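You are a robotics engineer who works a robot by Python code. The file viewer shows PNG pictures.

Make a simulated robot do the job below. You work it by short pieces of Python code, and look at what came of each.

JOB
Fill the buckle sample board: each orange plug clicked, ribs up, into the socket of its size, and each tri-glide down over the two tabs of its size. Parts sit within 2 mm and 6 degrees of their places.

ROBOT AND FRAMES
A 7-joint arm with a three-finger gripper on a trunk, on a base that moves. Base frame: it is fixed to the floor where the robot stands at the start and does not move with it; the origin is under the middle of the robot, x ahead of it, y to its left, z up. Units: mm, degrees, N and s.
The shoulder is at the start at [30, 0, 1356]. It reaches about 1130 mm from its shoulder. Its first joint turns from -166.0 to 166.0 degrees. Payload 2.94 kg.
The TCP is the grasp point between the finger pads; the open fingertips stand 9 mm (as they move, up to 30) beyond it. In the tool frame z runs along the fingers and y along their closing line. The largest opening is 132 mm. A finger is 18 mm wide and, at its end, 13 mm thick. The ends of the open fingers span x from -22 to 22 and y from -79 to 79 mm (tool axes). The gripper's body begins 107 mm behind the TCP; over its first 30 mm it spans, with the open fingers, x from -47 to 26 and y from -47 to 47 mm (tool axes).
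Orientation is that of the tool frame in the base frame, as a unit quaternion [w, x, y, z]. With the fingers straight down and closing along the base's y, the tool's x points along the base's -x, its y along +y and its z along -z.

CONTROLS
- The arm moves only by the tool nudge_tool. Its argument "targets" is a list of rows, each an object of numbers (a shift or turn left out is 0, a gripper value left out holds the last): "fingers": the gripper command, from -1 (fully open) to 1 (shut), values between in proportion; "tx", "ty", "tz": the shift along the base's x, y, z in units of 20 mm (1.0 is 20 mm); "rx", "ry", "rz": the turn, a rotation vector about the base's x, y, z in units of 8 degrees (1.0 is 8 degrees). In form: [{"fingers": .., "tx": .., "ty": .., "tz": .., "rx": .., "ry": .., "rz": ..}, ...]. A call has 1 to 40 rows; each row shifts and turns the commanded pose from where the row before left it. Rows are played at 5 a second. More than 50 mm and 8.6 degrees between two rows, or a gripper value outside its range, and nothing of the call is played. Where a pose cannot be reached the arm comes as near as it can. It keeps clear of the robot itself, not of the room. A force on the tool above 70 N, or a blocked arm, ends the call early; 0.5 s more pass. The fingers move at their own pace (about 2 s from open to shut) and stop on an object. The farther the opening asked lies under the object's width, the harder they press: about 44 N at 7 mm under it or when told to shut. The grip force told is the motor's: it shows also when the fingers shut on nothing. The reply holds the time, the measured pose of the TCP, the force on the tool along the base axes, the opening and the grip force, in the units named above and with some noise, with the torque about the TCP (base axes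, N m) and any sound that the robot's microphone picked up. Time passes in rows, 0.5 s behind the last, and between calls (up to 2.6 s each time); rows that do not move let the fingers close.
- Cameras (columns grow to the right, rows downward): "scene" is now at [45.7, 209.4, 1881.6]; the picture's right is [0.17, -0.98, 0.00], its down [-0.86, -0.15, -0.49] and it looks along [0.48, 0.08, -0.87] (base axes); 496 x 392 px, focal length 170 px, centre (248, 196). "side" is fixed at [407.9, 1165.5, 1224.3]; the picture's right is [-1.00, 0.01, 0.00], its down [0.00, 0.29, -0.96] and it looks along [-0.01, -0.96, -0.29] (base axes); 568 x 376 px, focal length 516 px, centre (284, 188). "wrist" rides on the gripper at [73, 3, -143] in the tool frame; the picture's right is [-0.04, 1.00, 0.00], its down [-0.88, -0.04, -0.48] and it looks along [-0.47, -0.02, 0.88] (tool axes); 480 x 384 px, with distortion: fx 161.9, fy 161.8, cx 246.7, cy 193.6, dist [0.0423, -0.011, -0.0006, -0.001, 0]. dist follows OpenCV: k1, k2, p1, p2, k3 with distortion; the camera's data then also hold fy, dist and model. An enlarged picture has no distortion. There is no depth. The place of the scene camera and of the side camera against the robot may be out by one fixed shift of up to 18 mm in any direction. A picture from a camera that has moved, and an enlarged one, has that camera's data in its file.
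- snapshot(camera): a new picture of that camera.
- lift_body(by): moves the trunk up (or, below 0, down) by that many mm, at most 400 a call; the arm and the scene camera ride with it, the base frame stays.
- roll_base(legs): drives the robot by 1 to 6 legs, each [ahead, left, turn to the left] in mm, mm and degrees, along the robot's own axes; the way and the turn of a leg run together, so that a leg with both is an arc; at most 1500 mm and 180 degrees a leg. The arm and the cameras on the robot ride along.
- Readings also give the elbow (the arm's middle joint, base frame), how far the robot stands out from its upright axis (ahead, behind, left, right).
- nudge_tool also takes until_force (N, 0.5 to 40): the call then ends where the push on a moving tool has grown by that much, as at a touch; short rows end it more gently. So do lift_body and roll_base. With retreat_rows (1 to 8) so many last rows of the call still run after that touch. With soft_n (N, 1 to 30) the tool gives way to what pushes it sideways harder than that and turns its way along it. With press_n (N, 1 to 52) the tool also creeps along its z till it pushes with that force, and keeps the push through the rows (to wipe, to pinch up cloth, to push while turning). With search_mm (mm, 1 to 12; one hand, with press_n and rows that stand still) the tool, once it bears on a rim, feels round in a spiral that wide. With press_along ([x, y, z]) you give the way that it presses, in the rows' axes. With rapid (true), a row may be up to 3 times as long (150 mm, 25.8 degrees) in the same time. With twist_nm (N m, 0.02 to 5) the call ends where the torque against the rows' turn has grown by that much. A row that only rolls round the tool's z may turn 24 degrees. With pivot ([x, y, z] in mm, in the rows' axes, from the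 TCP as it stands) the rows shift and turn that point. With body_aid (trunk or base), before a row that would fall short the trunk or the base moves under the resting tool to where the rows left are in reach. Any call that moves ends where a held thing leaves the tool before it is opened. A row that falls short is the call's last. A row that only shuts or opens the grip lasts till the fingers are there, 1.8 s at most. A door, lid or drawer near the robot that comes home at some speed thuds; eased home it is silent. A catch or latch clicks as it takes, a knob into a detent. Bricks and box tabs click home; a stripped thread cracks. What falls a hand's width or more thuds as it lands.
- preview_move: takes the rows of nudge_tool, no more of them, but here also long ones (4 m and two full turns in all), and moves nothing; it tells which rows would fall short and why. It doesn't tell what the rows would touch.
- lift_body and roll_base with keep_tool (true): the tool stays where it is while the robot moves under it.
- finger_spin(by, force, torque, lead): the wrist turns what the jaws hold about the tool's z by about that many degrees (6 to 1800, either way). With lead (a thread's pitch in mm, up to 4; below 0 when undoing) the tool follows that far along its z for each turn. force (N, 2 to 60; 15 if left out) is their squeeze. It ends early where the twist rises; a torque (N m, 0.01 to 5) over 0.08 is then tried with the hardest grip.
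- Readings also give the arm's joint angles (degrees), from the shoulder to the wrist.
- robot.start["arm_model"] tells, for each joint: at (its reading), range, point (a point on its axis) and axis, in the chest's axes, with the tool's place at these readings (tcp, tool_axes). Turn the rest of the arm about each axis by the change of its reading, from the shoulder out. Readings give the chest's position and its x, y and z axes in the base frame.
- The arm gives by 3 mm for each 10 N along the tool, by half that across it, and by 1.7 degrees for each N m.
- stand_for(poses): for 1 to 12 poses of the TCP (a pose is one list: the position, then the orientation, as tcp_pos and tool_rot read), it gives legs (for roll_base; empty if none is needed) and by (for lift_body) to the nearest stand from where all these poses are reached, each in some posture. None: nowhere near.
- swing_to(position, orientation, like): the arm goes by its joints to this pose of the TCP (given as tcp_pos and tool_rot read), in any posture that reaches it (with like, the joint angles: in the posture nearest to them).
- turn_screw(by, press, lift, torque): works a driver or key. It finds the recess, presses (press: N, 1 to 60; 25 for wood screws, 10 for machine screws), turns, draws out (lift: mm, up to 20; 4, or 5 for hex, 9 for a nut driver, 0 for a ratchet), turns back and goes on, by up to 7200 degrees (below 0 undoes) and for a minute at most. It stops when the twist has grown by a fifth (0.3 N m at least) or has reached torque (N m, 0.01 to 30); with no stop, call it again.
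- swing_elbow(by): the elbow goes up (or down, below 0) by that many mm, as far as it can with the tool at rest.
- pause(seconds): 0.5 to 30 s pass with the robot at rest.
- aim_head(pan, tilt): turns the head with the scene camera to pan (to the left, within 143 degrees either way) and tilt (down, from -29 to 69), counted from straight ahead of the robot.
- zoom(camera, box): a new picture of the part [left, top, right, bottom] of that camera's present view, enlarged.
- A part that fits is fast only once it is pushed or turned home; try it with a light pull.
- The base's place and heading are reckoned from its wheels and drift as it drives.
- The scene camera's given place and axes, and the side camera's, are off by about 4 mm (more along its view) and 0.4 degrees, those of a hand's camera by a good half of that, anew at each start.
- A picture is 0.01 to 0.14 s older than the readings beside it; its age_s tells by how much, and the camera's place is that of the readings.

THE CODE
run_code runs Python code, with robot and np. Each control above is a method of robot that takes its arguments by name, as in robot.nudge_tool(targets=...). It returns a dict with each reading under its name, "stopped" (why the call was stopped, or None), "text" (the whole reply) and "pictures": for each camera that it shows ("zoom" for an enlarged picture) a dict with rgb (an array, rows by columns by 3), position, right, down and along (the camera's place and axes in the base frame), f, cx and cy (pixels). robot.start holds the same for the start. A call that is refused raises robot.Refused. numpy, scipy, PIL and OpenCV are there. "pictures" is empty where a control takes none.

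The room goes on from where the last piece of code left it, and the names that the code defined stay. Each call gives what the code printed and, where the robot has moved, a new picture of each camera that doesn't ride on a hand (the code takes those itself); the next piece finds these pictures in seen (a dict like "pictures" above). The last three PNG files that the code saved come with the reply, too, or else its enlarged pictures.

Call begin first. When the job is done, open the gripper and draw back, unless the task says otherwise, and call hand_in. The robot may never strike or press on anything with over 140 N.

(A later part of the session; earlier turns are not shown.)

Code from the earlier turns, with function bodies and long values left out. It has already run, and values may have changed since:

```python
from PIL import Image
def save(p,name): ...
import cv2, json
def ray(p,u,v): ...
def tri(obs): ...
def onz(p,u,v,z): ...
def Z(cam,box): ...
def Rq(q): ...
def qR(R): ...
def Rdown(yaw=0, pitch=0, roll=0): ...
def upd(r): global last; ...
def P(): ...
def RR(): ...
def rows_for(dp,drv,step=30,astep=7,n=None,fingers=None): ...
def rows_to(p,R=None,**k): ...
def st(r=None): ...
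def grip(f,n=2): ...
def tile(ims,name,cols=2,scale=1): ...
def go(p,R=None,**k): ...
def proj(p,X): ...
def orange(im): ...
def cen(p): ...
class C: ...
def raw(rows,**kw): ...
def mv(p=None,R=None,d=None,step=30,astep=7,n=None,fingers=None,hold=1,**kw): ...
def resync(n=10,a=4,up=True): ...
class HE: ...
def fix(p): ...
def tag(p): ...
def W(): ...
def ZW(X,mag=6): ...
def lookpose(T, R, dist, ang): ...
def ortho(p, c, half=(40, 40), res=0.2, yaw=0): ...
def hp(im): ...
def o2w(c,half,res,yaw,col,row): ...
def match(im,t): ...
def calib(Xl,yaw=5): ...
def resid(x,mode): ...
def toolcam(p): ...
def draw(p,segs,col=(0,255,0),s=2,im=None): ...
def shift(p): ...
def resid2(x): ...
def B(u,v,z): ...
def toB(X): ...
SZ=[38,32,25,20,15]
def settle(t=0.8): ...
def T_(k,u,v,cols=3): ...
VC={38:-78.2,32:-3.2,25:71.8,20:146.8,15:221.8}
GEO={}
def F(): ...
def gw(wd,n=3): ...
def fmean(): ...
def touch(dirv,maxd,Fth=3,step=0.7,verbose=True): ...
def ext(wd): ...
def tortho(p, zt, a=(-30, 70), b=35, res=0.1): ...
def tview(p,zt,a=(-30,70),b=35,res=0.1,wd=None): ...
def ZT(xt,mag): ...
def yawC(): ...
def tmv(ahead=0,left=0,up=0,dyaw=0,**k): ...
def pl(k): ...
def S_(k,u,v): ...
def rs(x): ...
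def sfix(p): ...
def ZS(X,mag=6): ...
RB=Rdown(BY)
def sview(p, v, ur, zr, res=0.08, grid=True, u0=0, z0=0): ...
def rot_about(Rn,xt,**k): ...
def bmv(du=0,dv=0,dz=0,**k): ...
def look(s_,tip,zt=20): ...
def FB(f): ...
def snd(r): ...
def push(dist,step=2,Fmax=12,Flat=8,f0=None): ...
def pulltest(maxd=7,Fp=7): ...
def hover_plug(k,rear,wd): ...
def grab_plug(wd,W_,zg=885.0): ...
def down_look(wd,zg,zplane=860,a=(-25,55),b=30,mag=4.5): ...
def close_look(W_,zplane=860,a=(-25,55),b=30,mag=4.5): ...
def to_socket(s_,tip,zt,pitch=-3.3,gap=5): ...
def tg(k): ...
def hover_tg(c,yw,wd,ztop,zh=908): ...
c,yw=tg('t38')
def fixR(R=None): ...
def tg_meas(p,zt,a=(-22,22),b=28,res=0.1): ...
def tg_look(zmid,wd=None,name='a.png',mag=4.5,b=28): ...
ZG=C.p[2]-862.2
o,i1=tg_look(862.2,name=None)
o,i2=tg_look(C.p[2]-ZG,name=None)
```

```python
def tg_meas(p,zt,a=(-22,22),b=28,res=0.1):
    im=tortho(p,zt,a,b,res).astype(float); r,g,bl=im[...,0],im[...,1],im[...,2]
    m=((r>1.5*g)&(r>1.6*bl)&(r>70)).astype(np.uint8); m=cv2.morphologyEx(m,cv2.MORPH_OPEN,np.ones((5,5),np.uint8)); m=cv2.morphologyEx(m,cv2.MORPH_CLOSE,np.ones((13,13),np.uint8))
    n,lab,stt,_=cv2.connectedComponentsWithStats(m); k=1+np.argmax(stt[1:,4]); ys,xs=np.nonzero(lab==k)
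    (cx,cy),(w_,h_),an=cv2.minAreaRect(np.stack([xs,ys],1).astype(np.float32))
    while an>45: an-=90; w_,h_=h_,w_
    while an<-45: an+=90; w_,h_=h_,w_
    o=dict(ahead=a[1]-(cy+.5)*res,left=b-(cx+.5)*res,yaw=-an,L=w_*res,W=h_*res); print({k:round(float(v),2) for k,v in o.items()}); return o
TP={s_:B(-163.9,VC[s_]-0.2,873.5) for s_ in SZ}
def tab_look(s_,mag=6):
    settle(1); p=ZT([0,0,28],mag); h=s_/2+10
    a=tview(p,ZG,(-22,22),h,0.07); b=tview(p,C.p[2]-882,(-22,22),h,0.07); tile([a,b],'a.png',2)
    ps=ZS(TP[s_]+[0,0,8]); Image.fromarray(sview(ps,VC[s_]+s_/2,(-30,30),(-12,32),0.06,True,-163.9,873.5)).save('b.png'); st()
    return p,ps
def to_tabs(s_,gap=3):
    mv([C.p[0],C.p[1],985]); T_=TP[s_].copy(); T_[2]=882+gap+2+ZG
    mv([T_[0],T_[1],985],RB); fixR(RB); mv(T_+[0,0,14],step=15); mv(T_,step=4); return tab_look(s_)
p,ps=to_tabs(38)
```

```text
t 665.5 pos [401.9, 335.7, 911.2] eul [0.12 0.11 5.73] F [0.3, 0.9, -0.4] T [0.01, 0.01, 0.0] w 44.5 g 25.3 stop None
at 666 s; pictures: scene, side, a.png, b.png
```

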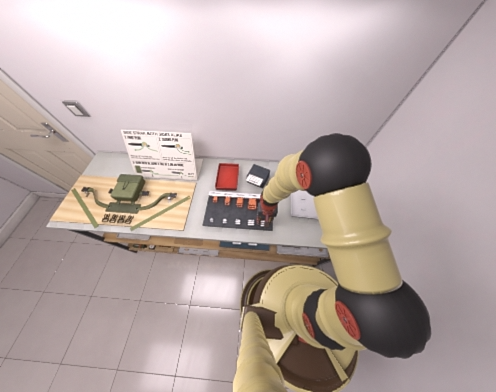

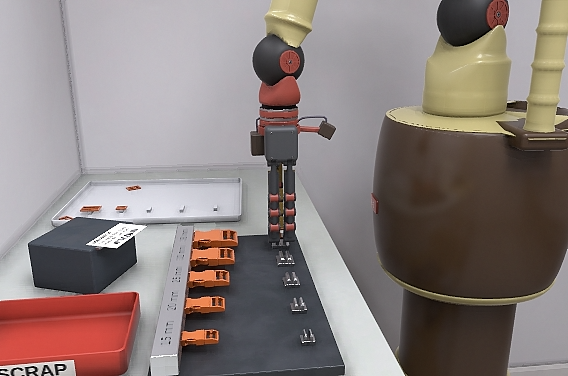

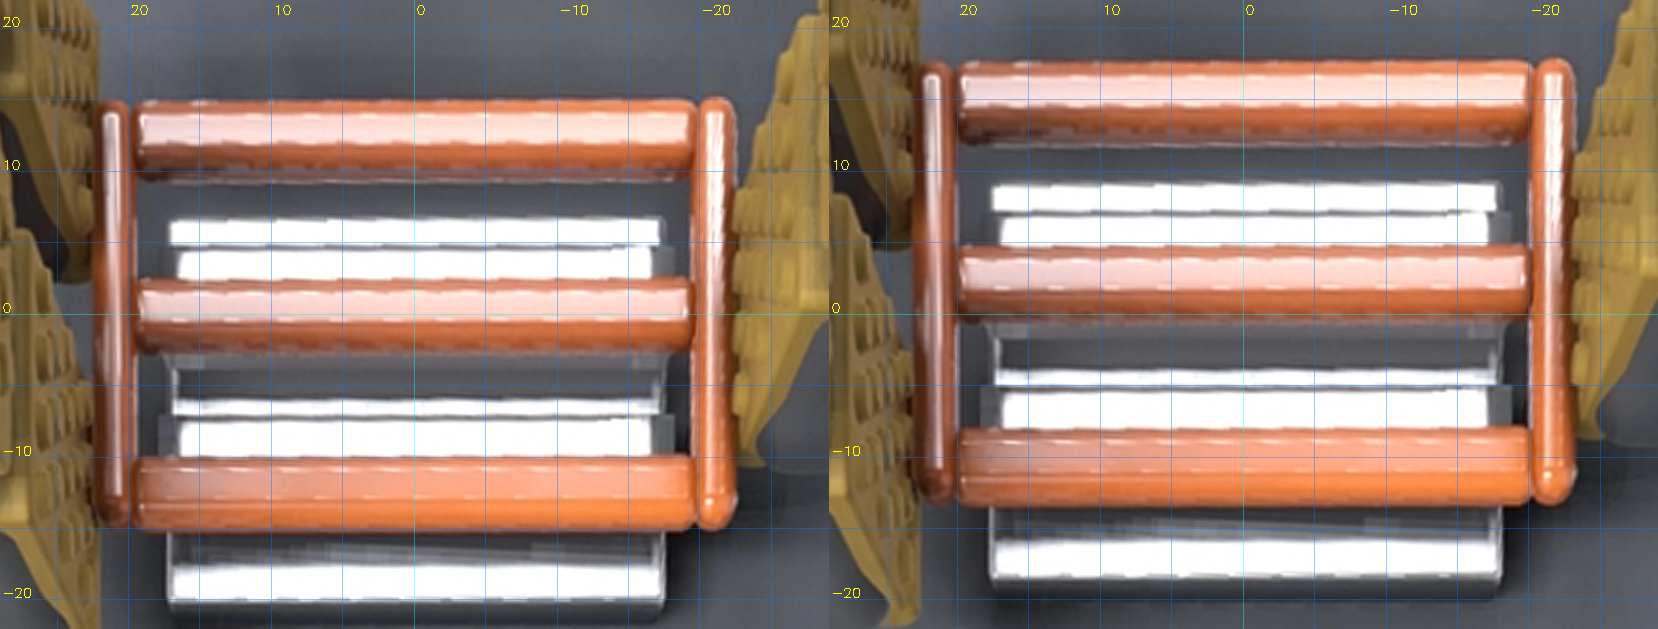

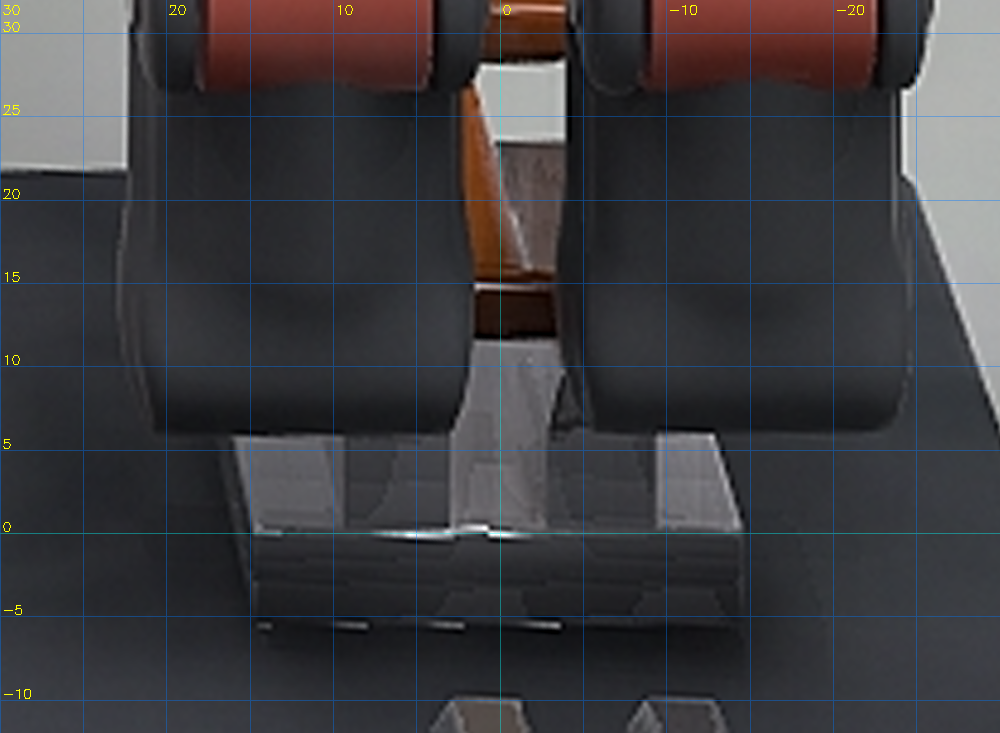

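```python
def lower(maxd,step=1,Fth=2.5):
    f0=fmean(); s_=0
    while s_<maxd-1e-6:
        r=bmv(dz=-step,hold=3); s_+=step; f=FB(F()-f0)
        print('%.1f'%s_,'cmd',toB(C.p),'read',toB(P()),'F',f,'bottom %.1f'%(C.p[2]-ZG-1.8),snd(r))
        if f[2]>Fth or np.hypot(f[0],f[1])>5 or r['stopped']: break
bmv(du=-0.3)
lower(15)
p,ps=tab_look(38)
```

```text
1.0 cmd [-164.2  -77.5  911.6] read [-163.76  -78.52  911.7 ] F [ 0.8  -0.08 -0.7 ] bottom 884.2 []
2.0 cmd [-164.2  -77.5  910.6] read [-163.71  -79.03  911.3 ] F [ 0.51  0.05 -0.1 ] bottom 883.2 []
3.0 cmd [-164.2  -77.5  909.6] read [-164.29  -77.86  909.8 ] F [ 0.41 -0.95 -1.6 ] bottom 882.2 []
4.0 cmd [-164.2  -77.5  908.6] read [-163.67  -78.63  909.1 ] F [ 0.52  0.15 -0.7 ] bottom 881.2 []
5.0 cmd [-164.2  -77.5  907.6] read [-164.18  -77.77  907.3 ] F [ 0.81  0.02 -1.2 ] bottom 880.2 []
6.0 cmd [-164.2  -77.5  906.6] read [-165.1   -77.88  907.2 ] F [ 0.3  -0.03 -1.  ] bottom 879.2 []
7.0 cmd [-164.2  -77.5  905.6] read [-164.93  -78.2   906.8 ] F [ 0.69 -0.17 -0.6 ] bottom 878.2 []
8.0 cmd [-164.2  -77.5  904.6] read [-165.4   -76.94  905.7 ] F [-0.42 -1.16 -0.9 ] bottom 877.2 []
9.0 cmd [-164.2  -77.5  903.6] read [-164.51  -78.04  903.9 ] F [ 1.38 -0.24  0.5 ] bottom 876.2 []
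10.0 cmd [-164.2  -77.5  902.6] read [-164.81  -76.1   904.3 ] F [ 0.53 -2.67  0.8 ] bottom 875.2 []
11.0 cmd [-164.2  -77.5  901.6] read [-164.48  -77.74  901.6 ] F [-0.02 -4.12  0.4 ] bottom 874.2 []
12.0 cmd [-164.2  -77.5  900.6] read [-163.69  -76.92  900.2 ] F [-0.01 -0.1  -0.4 ] bottom 873.2 []
13.0 cmd [-164.2  -77.5  899.6] read [-164.5   -77.94  900.9 ] F [ 0.33 -0.74 -1.3 ] bottom 872.2 []
14.0 cmd [-164.2  -77.5  898.6] read [-164.46  -77.54  900.8 ] F [-0.59 -1.85  1.  ] bottom 871.2 []
15.0 cmd [-164.2  -77.5  897.6] read [-164.46  -77.54  900.8 ] F [ 0.7  -2.99  4.2 ] bottom 870.2 []
t 681.3 pos [402.5, 336.0, 900.8] eul [0.02 0.34 5.73] F [0.1, -3.7, 5.3] T [-0.11, 0.03, -0.04] w 44.5 g 25.1 stop None
at 681 s; pictures: scene, side, a.png, b.png
```

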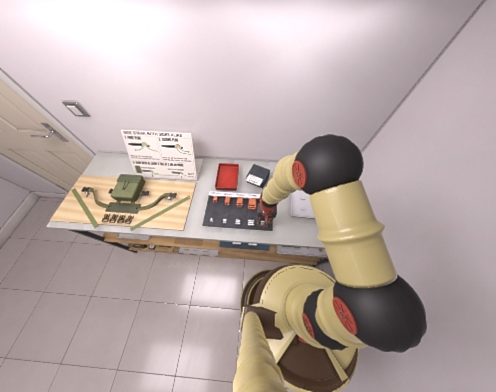

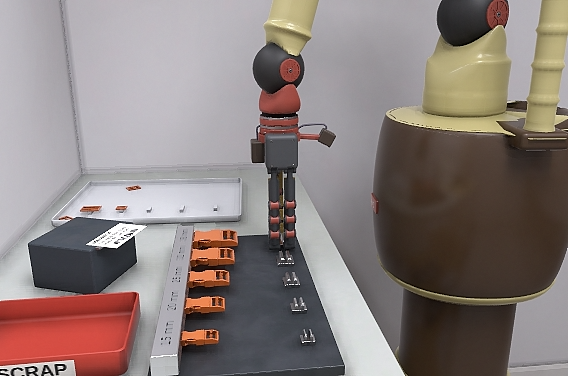

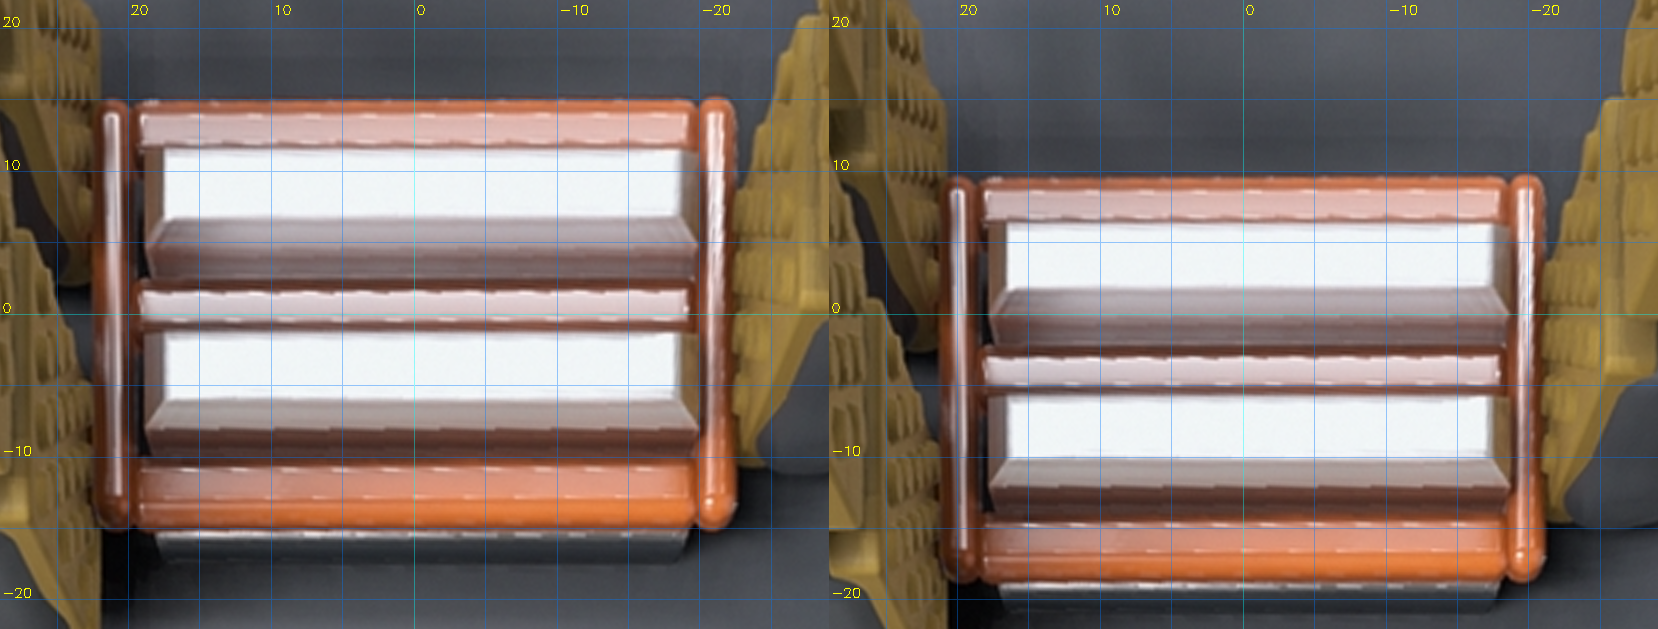

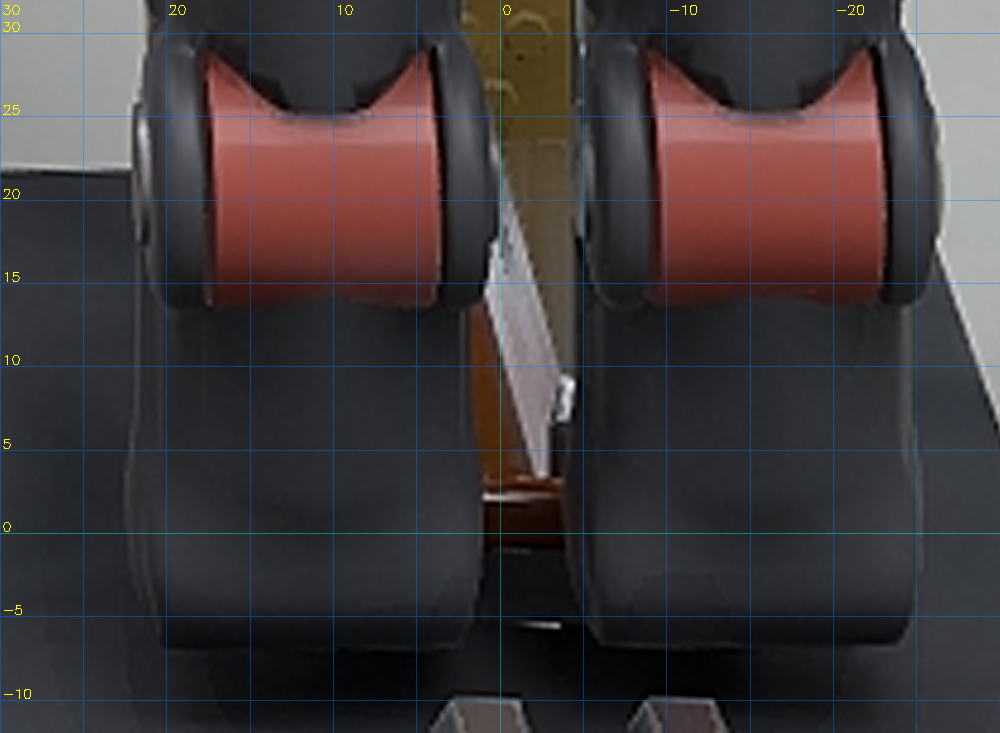

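```python
def release(s_,wd):
    f=FB(fmean()); bmv(du=np.clip(f[0]/5,-1,1),dv=np.clip(f[1]/5,-1,1),dz=max(f[2]-1,0)/3.3); print('before release',FB(fmean()))
    gw(wd,4); print(FB(F())); mv(d=(0,0,14),step=4); mv(d=(0,0,26),step=13); settle()
    ps=ZS(TP[s_]+[0,0,4]); pw=ZW(TP[s_],6); tile([ps,pw],'c.png',2,1.5)
release(38,54)
resync(10)
c,yw=tg('t32'); p=hover_tg(c,yw-90,49,862.2)
fixR(); o,_=tg_look(862,49,b=23); st()
```

```text
before release [-0.76  0.48  2.8 ]
[-1.65 -0.43  0.  ]
resync [-0.36  0.4   0.6 ] [0.44 0.47 0.63] [ 0.09  0.34 -0.07] [0.03 0.04 0.06]
t 701.9 pos [802.7, 129.1, 907.0] eul [  0.08   0.08 -86.68] F [0.7, 0.5, -0.6] T [-0.01, 0.01, 0.02] w 48.7 g 0.1 stop None
{'ahead': 1.16, 'left': 0.7, 'yaw': 0.31, 'L': 39.21, 'W': 26.99}
t 703.3 pos [802.8, 128.0, 907.5] eul [ -0.25  -0.08 -87.16] F [0.5, 0.3, 1.0] T [0.01, 0.01, 0.0] w 48.7 g 0.1 stop None
at 703 s; pictures: scene, side, c.png, a.png
```

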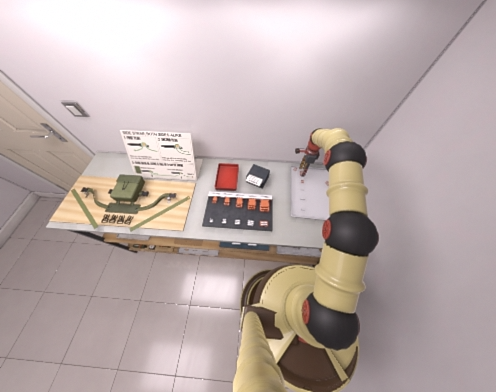

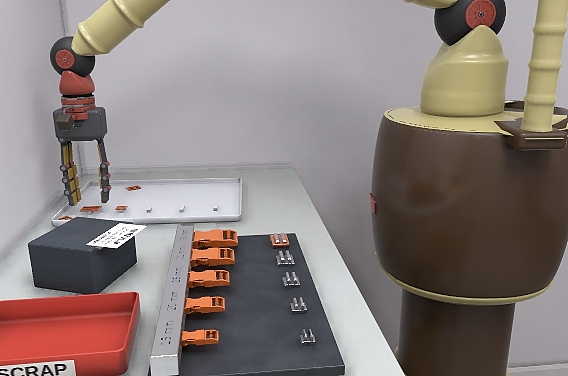

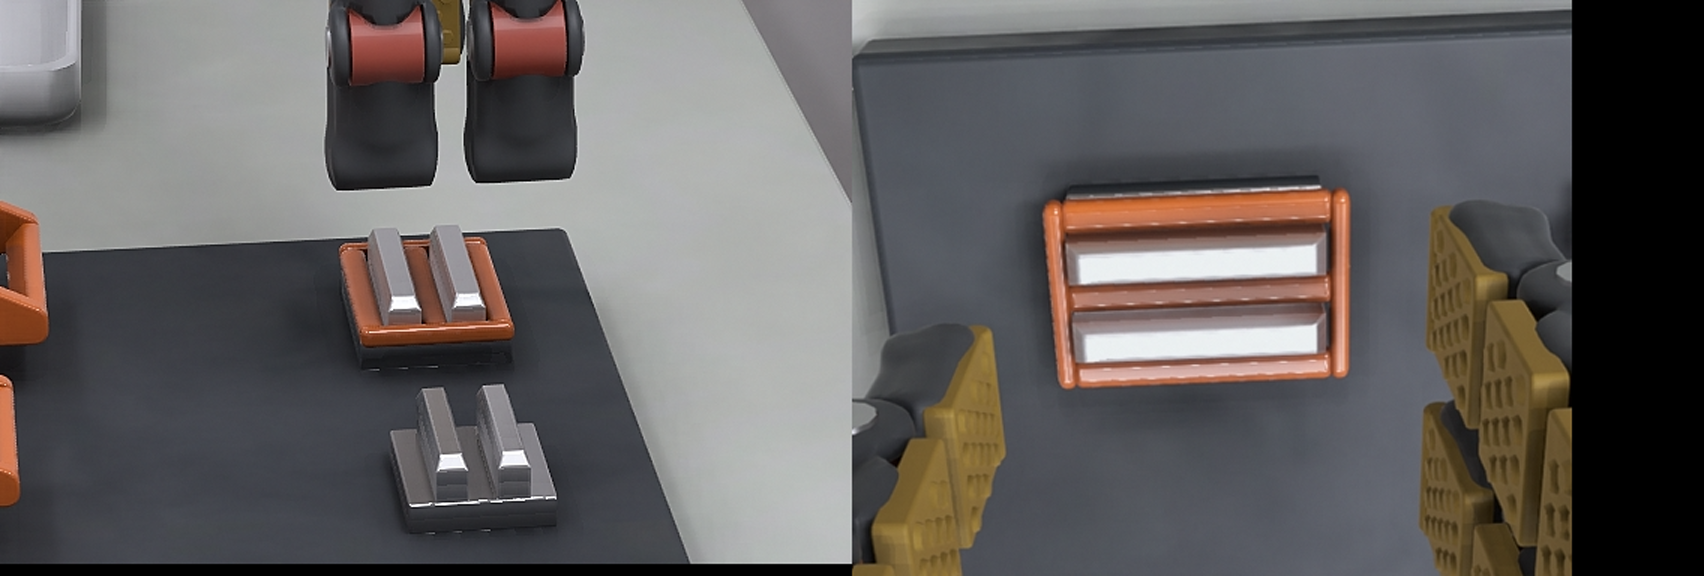

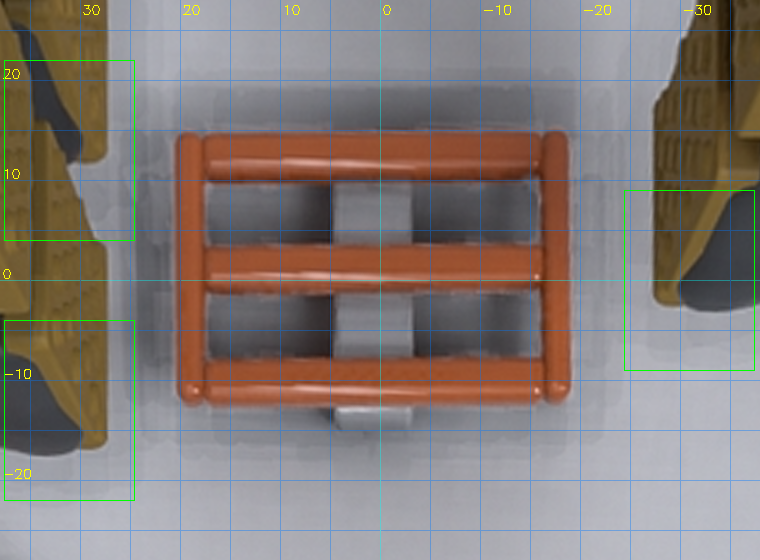

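```python
def pick_rest(o,wd,Lo,zmid,zg):
    global ZG
    tmv(o['ahead'],o['left'],0,o['yaw']); mv([C.p[0],C.p[1],zg+1],step=4)
    o,i0=tg_look(zmid,wd,name=None,b=wd/2-1); st()
    tmv(o['ahead'],o['left'],-1); settle(0.5); gw(Lo-6,5); st(); ZG=C.p[2]-zmid
    mv(d=(0,0,12),step=4); st(); o,i2=tg_look(C.p[2]-ZG,name=None,b=Lo/2+1); tile([i0,i2],'c.png',2)
pick_rest(o,49,39,862,888.2)
```

```text
{'ahead': 0.09, 'left': 0.09, 'yaw': 0.47, 'L': 39.5, 'W': 27.23}
t 706.2 pos [803.6, 128.6, 887.9] eul [ -0.25  -0.08 -87.16] F [0.0, 1.0, 0.4] T [0.03, 0.0, -0.01] w 48.7 g 0.0 stop None
t 709.4 pos [803.0, 129.6, 887.1] eul [ -0.33  -0.15 -87.16] F [0.6, -0.6, 1.7] T [0.0, -0.02, -0.02] w 38.5 g 24.6 stop None
t 710.4 pos [803.9, 129.1, 899.6] eul [ -0.33  -0.15 -87.16] F [-0.5, 0.8, 0.2] T [0.01, -0.01, 0.01] w 38.5 g 25.0 stop None
{'ahead': 0.25, 'left': -0.45, 'yaw': -0.0, 'L': 40.0, 'W': 27.0}
at 711 s; pictures: scene, side, c.png
```

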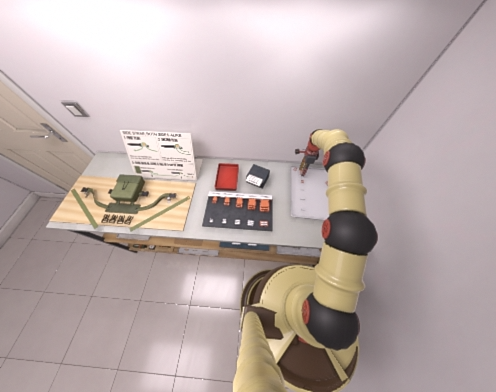

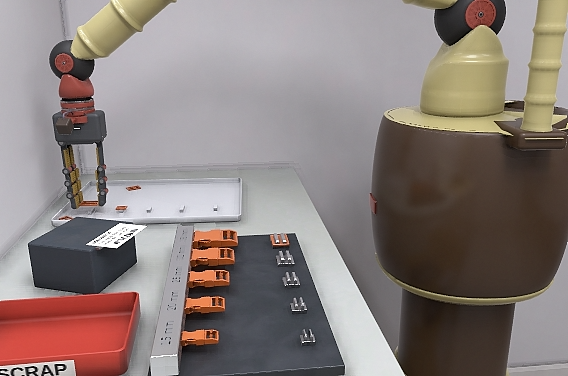

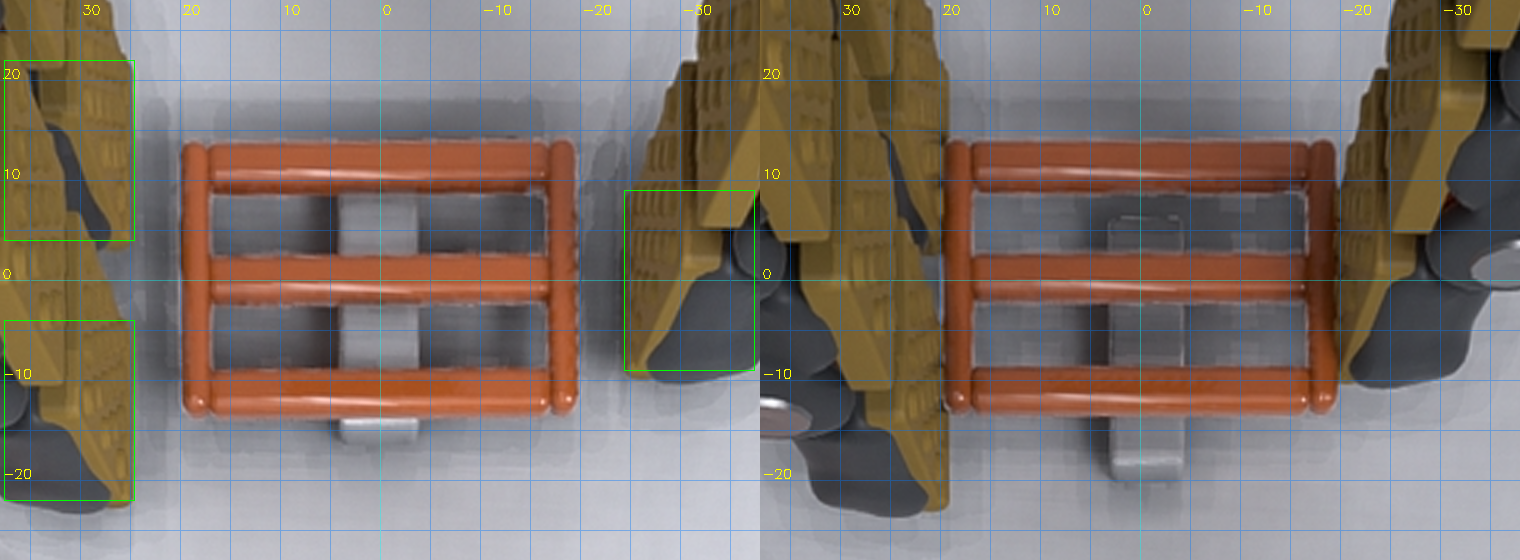

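```python
print(ZG); p,ps=to_tabs(32,gap=2.5)
```

```text
26.200000000000045
t 720.8 pos [394.8, 409.6, 913.0] eul [ 0.22 -0.13  6.07] F [-0.9, 0.0, 0.0] T [-0.01, 0.01, -0.02] w 38.5 g 24.9 stop None
at 721 s; pictures: scene, side, a.png, b.png
```

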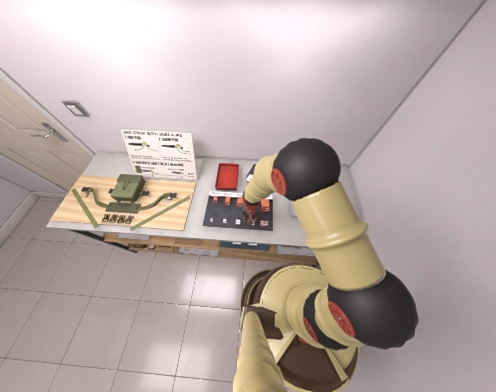

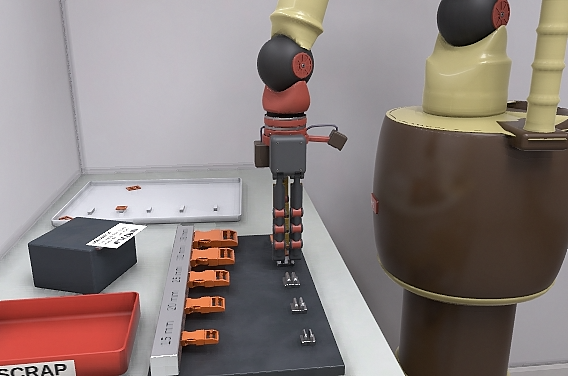

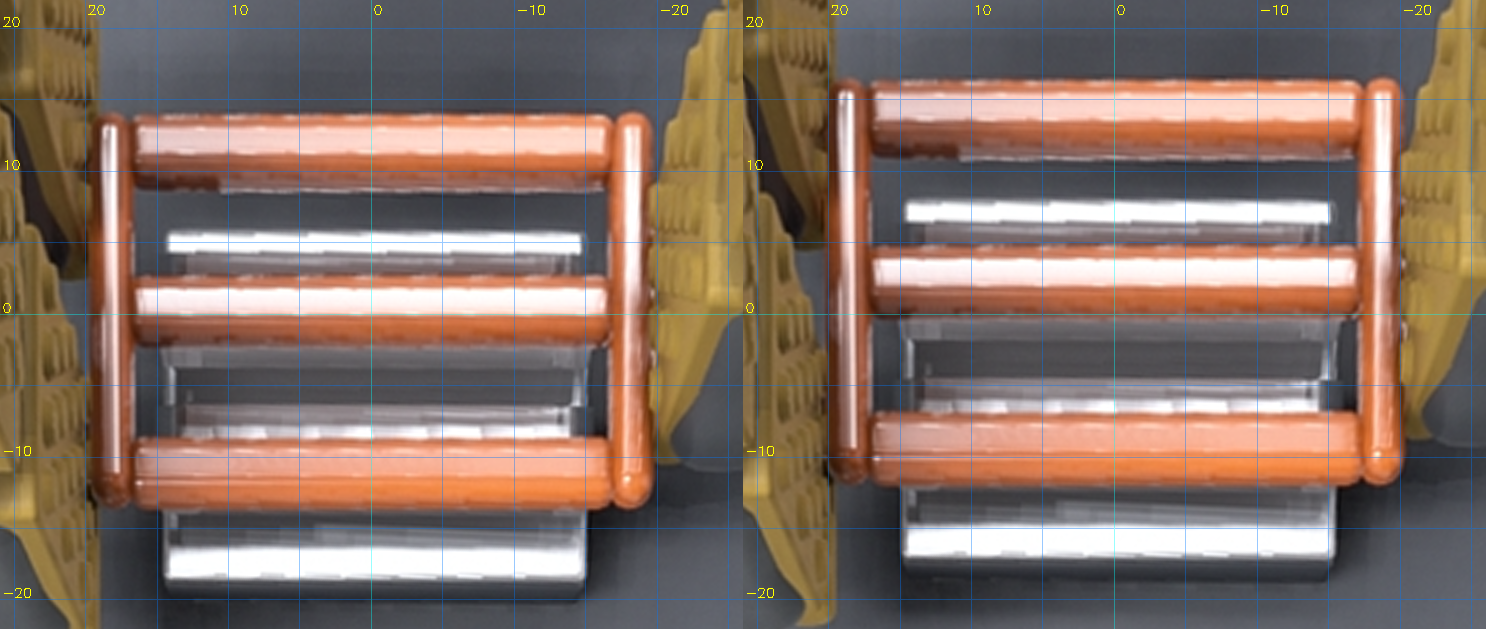

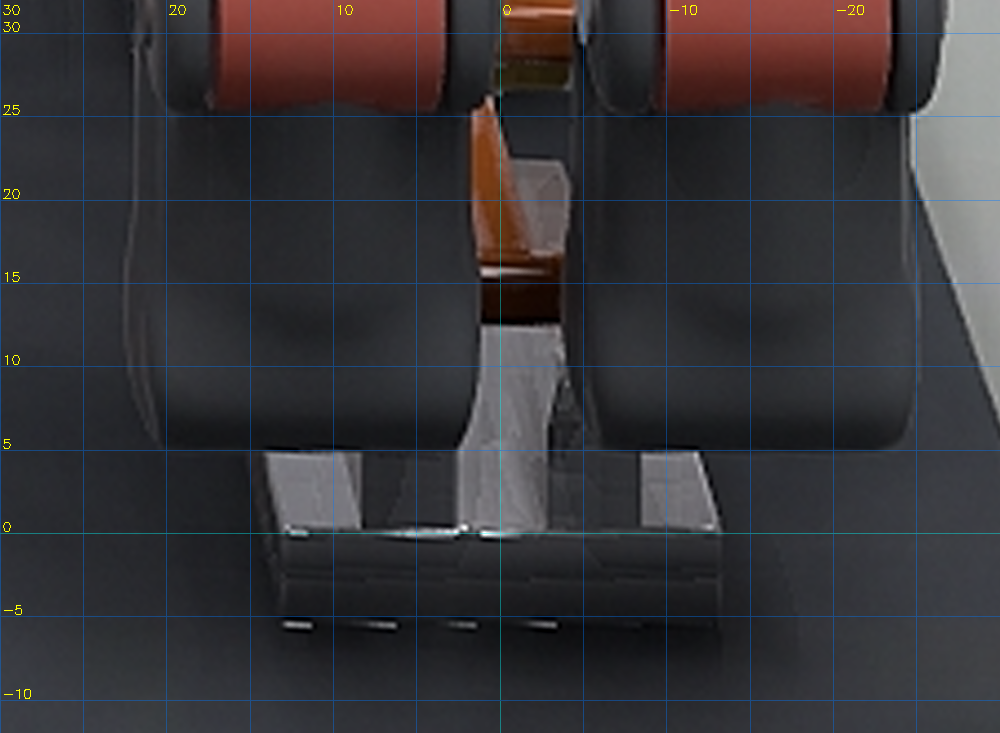

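```python
bmv(du=-0.2,dv=-0.4)
lower(15)
p,ps=tab_look(32)
```

```text
1.0 cmd [-164.1    -2.95  911.7 ] read [-164.54   -3.75  912.3 ] F [-0.47  0.35 -0.7 ] bottom 883.7 []
2.0 cmd [-164.1    -2.95  910.7 ] read [-163.29   -3.37  910.6 ] F [-0.13  0.72 -0.6 ] bottom 882.7 []
3.0 cmd [-164.1    -2.95  909.7 ] read [-163.8    -3.42  909.2 ] F [ 0.64  0.34 -1.3 ] bottom 881.7 []
4.0 cmd [-164.1    -2.95  908.7 ] read [-163.84   -2.82  908.7 ] F [-0.16  0.42 -0.7 ] bottom 880.7 []
5.0 cmd [-164.1    -2.95  907.7 ] read [-162.92   -4.62  908.5 ] F [-0.34 -0.37 -0.6 ] bottom 879.7 []
6.0 cmd [-164.1    -2.95  906.7 ] read [-163.25   -2.98  905.8 ] F [-0.99  1.11 -0.4 ] bottom 878.7 []
7.0 cmd [-164.1    -2.95  905.7 ] read [-164.98   -4.11  906.7 ] F [-0.19  1.12  0.1 ] bottom 877.7 []
8.0 cmd [-164.1    -2.95  904.7 ] read [-164.18   -2.18  905.6 ] F [ 1.61  0.04 -0.6 ] bottom 876.7 []
9.0 cmd [-164.1    -2.95  903.7 ] read [-163.32   -2.67  903.3 ] F [ 0.43  1.26 -0.1 ] bottom 875.7 []
10.0 cmd [-164.1    -2.95  902.7 ] read [-164.75   -3.83  903.3 ] F [ 0.26 -0.43  0.5 ] bottom 874.7 []
11.0 cmd [-164.1    -2.95  901.7 ] read [-165.27   -4.98  901.7 ] F [-1.    1.01 -0.2 ] bottom 873.7 []
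12.0 cmd [-164.1    -2.95  900.7 ] read [-163.81   -2.52  900.6 ] F [1.41 1.97 0.5 ] bottom 872.7 []
13.0 cmd [-164.1    -2.95  899.7 ] read [-164.69   -3.23  900.5 ] F [0.74 1.33 0.  ] bottom 871.7 []
14.0 cmd [-164.1    -2.95  898.7 ] read [-163.81   -4.53  898.6 ] F [-0.97  2.31 -0.3 ] bottom 870.7 []
15.0 cmd [-164.1    -2.95  897.7 ] read [-163.72   -4.54  898.5 ] F [-1.65  2.58  4.5 ] bottom 869.7 []
t 736.5 pos [395.9, 408.8, 898.5] eul [-0.01 -0.11  6.07] F [-1.5, 0.6, 4.7] T [-0.02, 0.0, 0.01] w 38.5 g 25.5 stop None
at 737 s; pictures: scene, side, a.png, b.png
```

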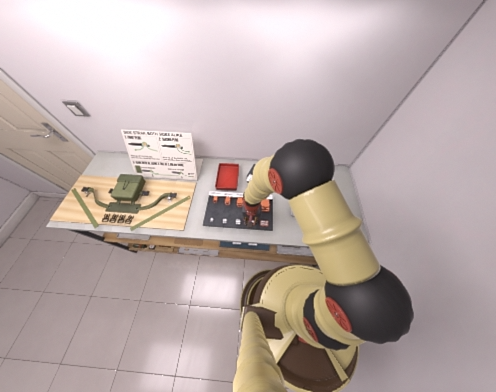

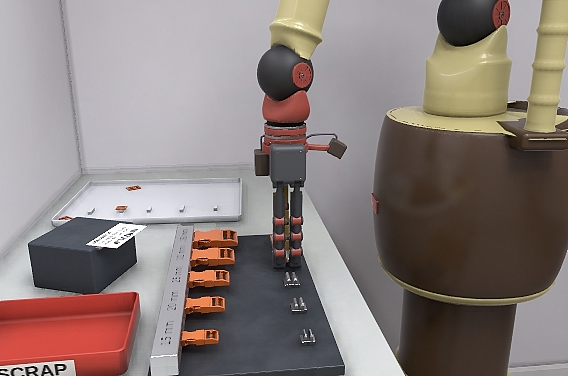

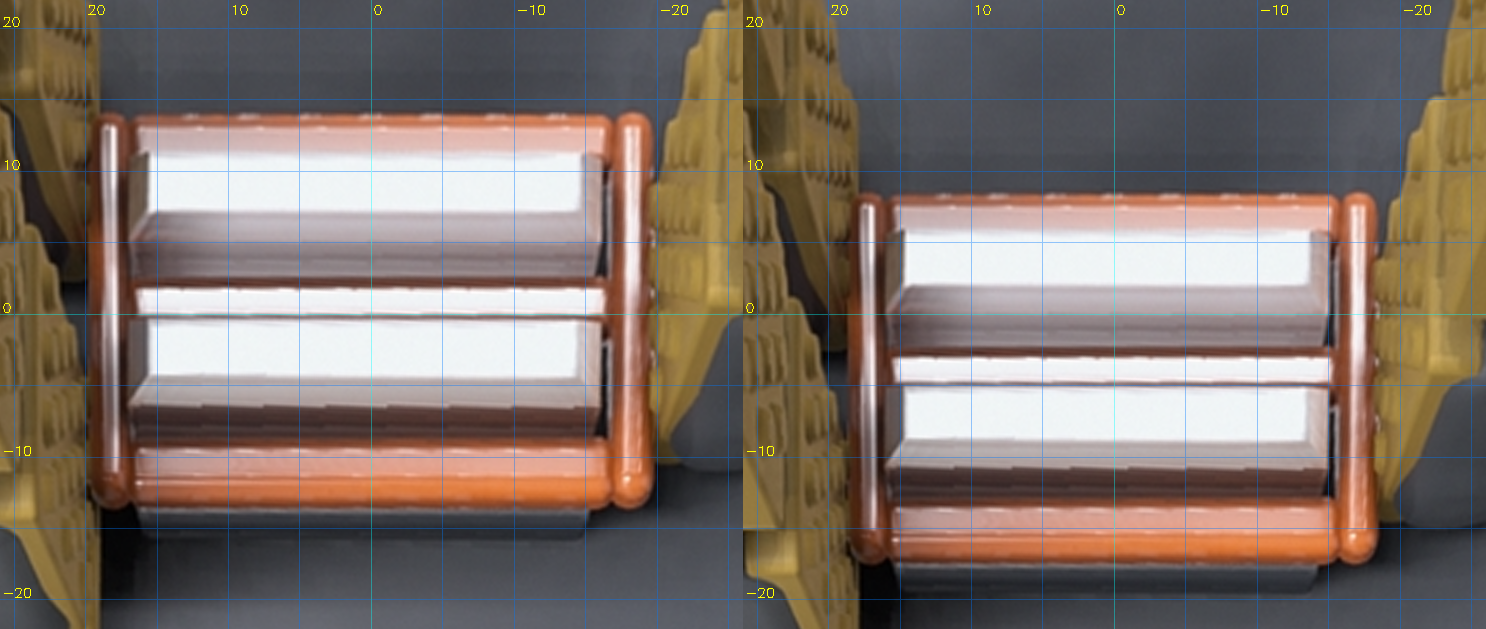

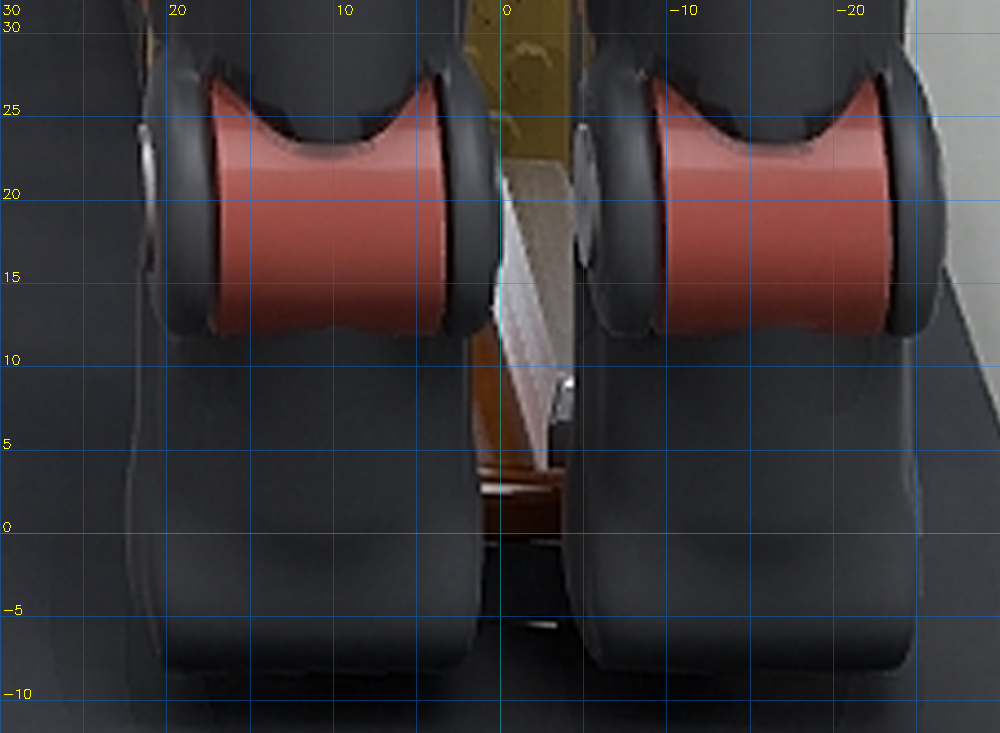

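```python
release(32,48)
resync(10)
c,yw=tg('t15'); p=hover_tg(c,yw-90,32,862.5)
fixR(); o,_=tg_look(862.5,32,b=15,mag=6); st()
```

```text
before release [ 1.77 -1.39  1.3 ]
[-0.29  0.13  0.5 ]
resync [-0.44  0.28 -0.16] [0.61 0.44 0.72] [-0.06 -0.14  0.12] [0.06 0.05 0.03]
t 757.7 pos [737.7, 125.1, 907.8] eul [  0.15  -0.33 -86.92] F [-0.1, -0.2, 0.9] T [0.0, 0.0, 0.01] w 32.1 g 0.0 stop None
{'ahead': 0.15, 'left': 1.6, 'yaw': -0.0, 'L': 21.7, 'W': 17.0}
t 759.1 pos [738.4, 125.5, 908.5] eul [  0.     0.   -86.92] F [-1.3, -0.9, 0.0] T [0.0, -0.02, 0.01] w 32.1 g 0.1 stop None
at 759 s; pictures: scene, side, c.png, a.png
```

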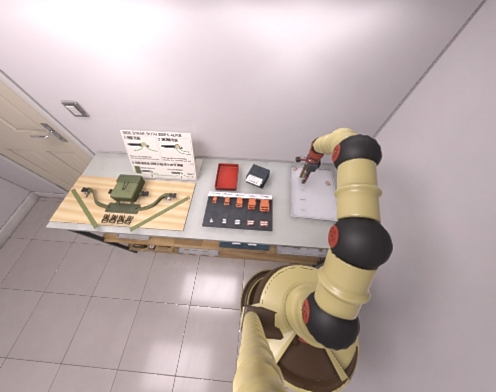

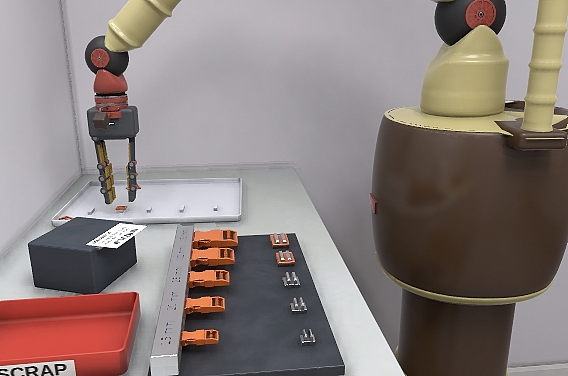

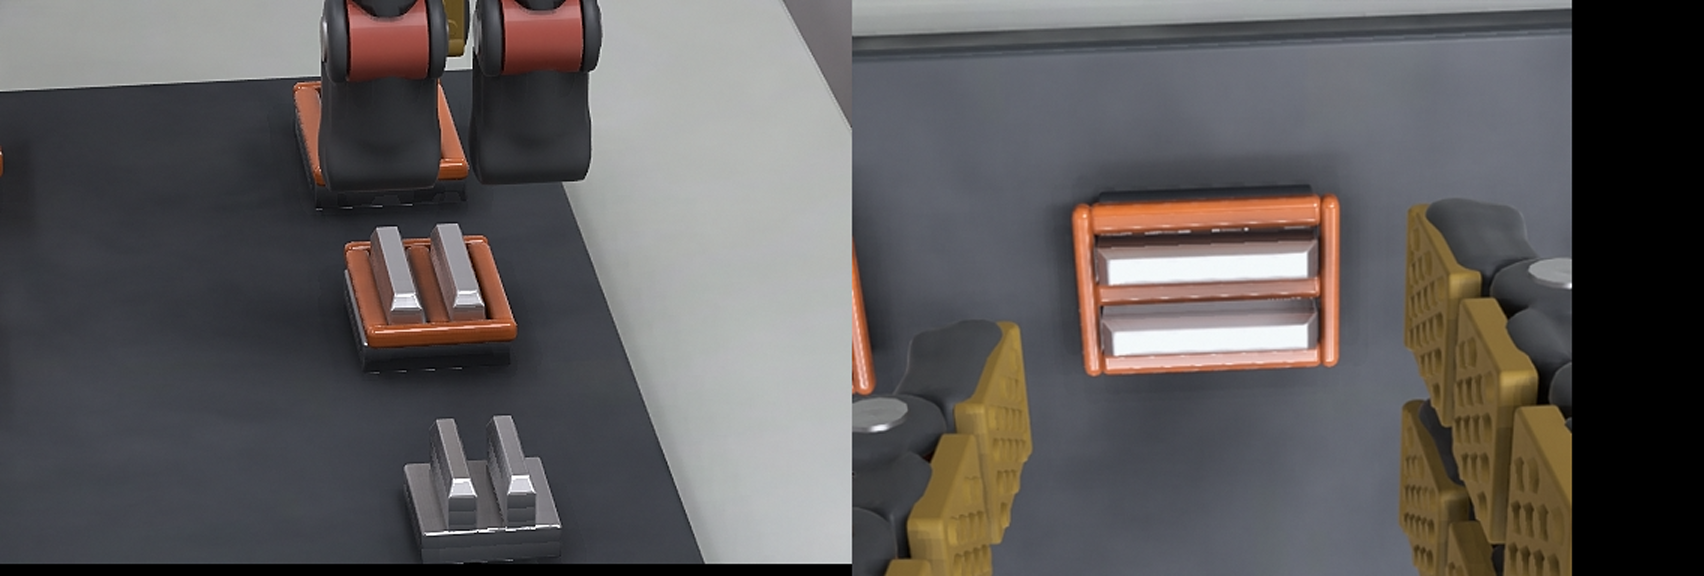

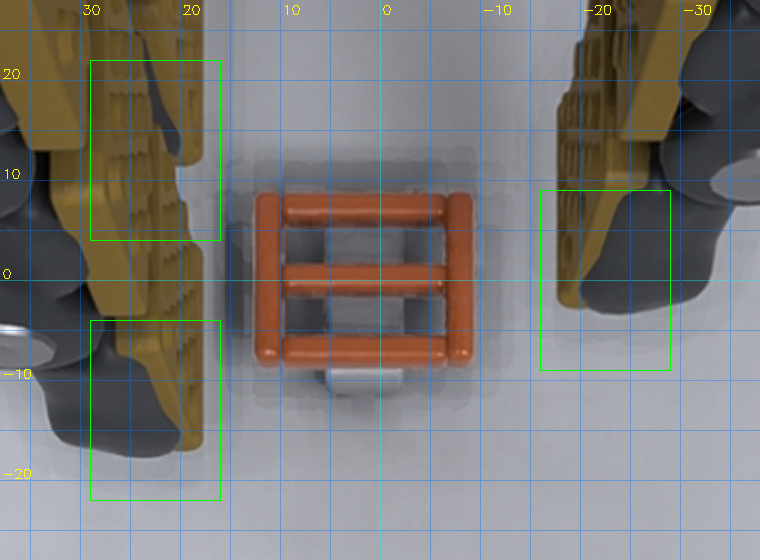

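```python
tmv(o['ahead'],o['left'],0,o['yaw']); mv([C.p[0],C.p[1],888.6],step=4); gw(28,2)
o,i0=tg_look(862.5,28,b=13,mag=6); st()
tile([ZS(C.p+[0,0,-25])],'b.png',1,2.5)
```

```text
{'ahead': -0.65, 'left': -0.4, 'yaw': -0.0, 'L': 21.9, 'W': 17.2}
t 763.2 pos [740.0, 124.8, 888.5] eul [ -0.08   0.08 -86.92] F [0.3, -0.8, -0.8] T [0.01, -0.03, -0.01] w 28.0 g 0.0 stop None
at 763 s; pictures: scene, side, a.png, b.png
```

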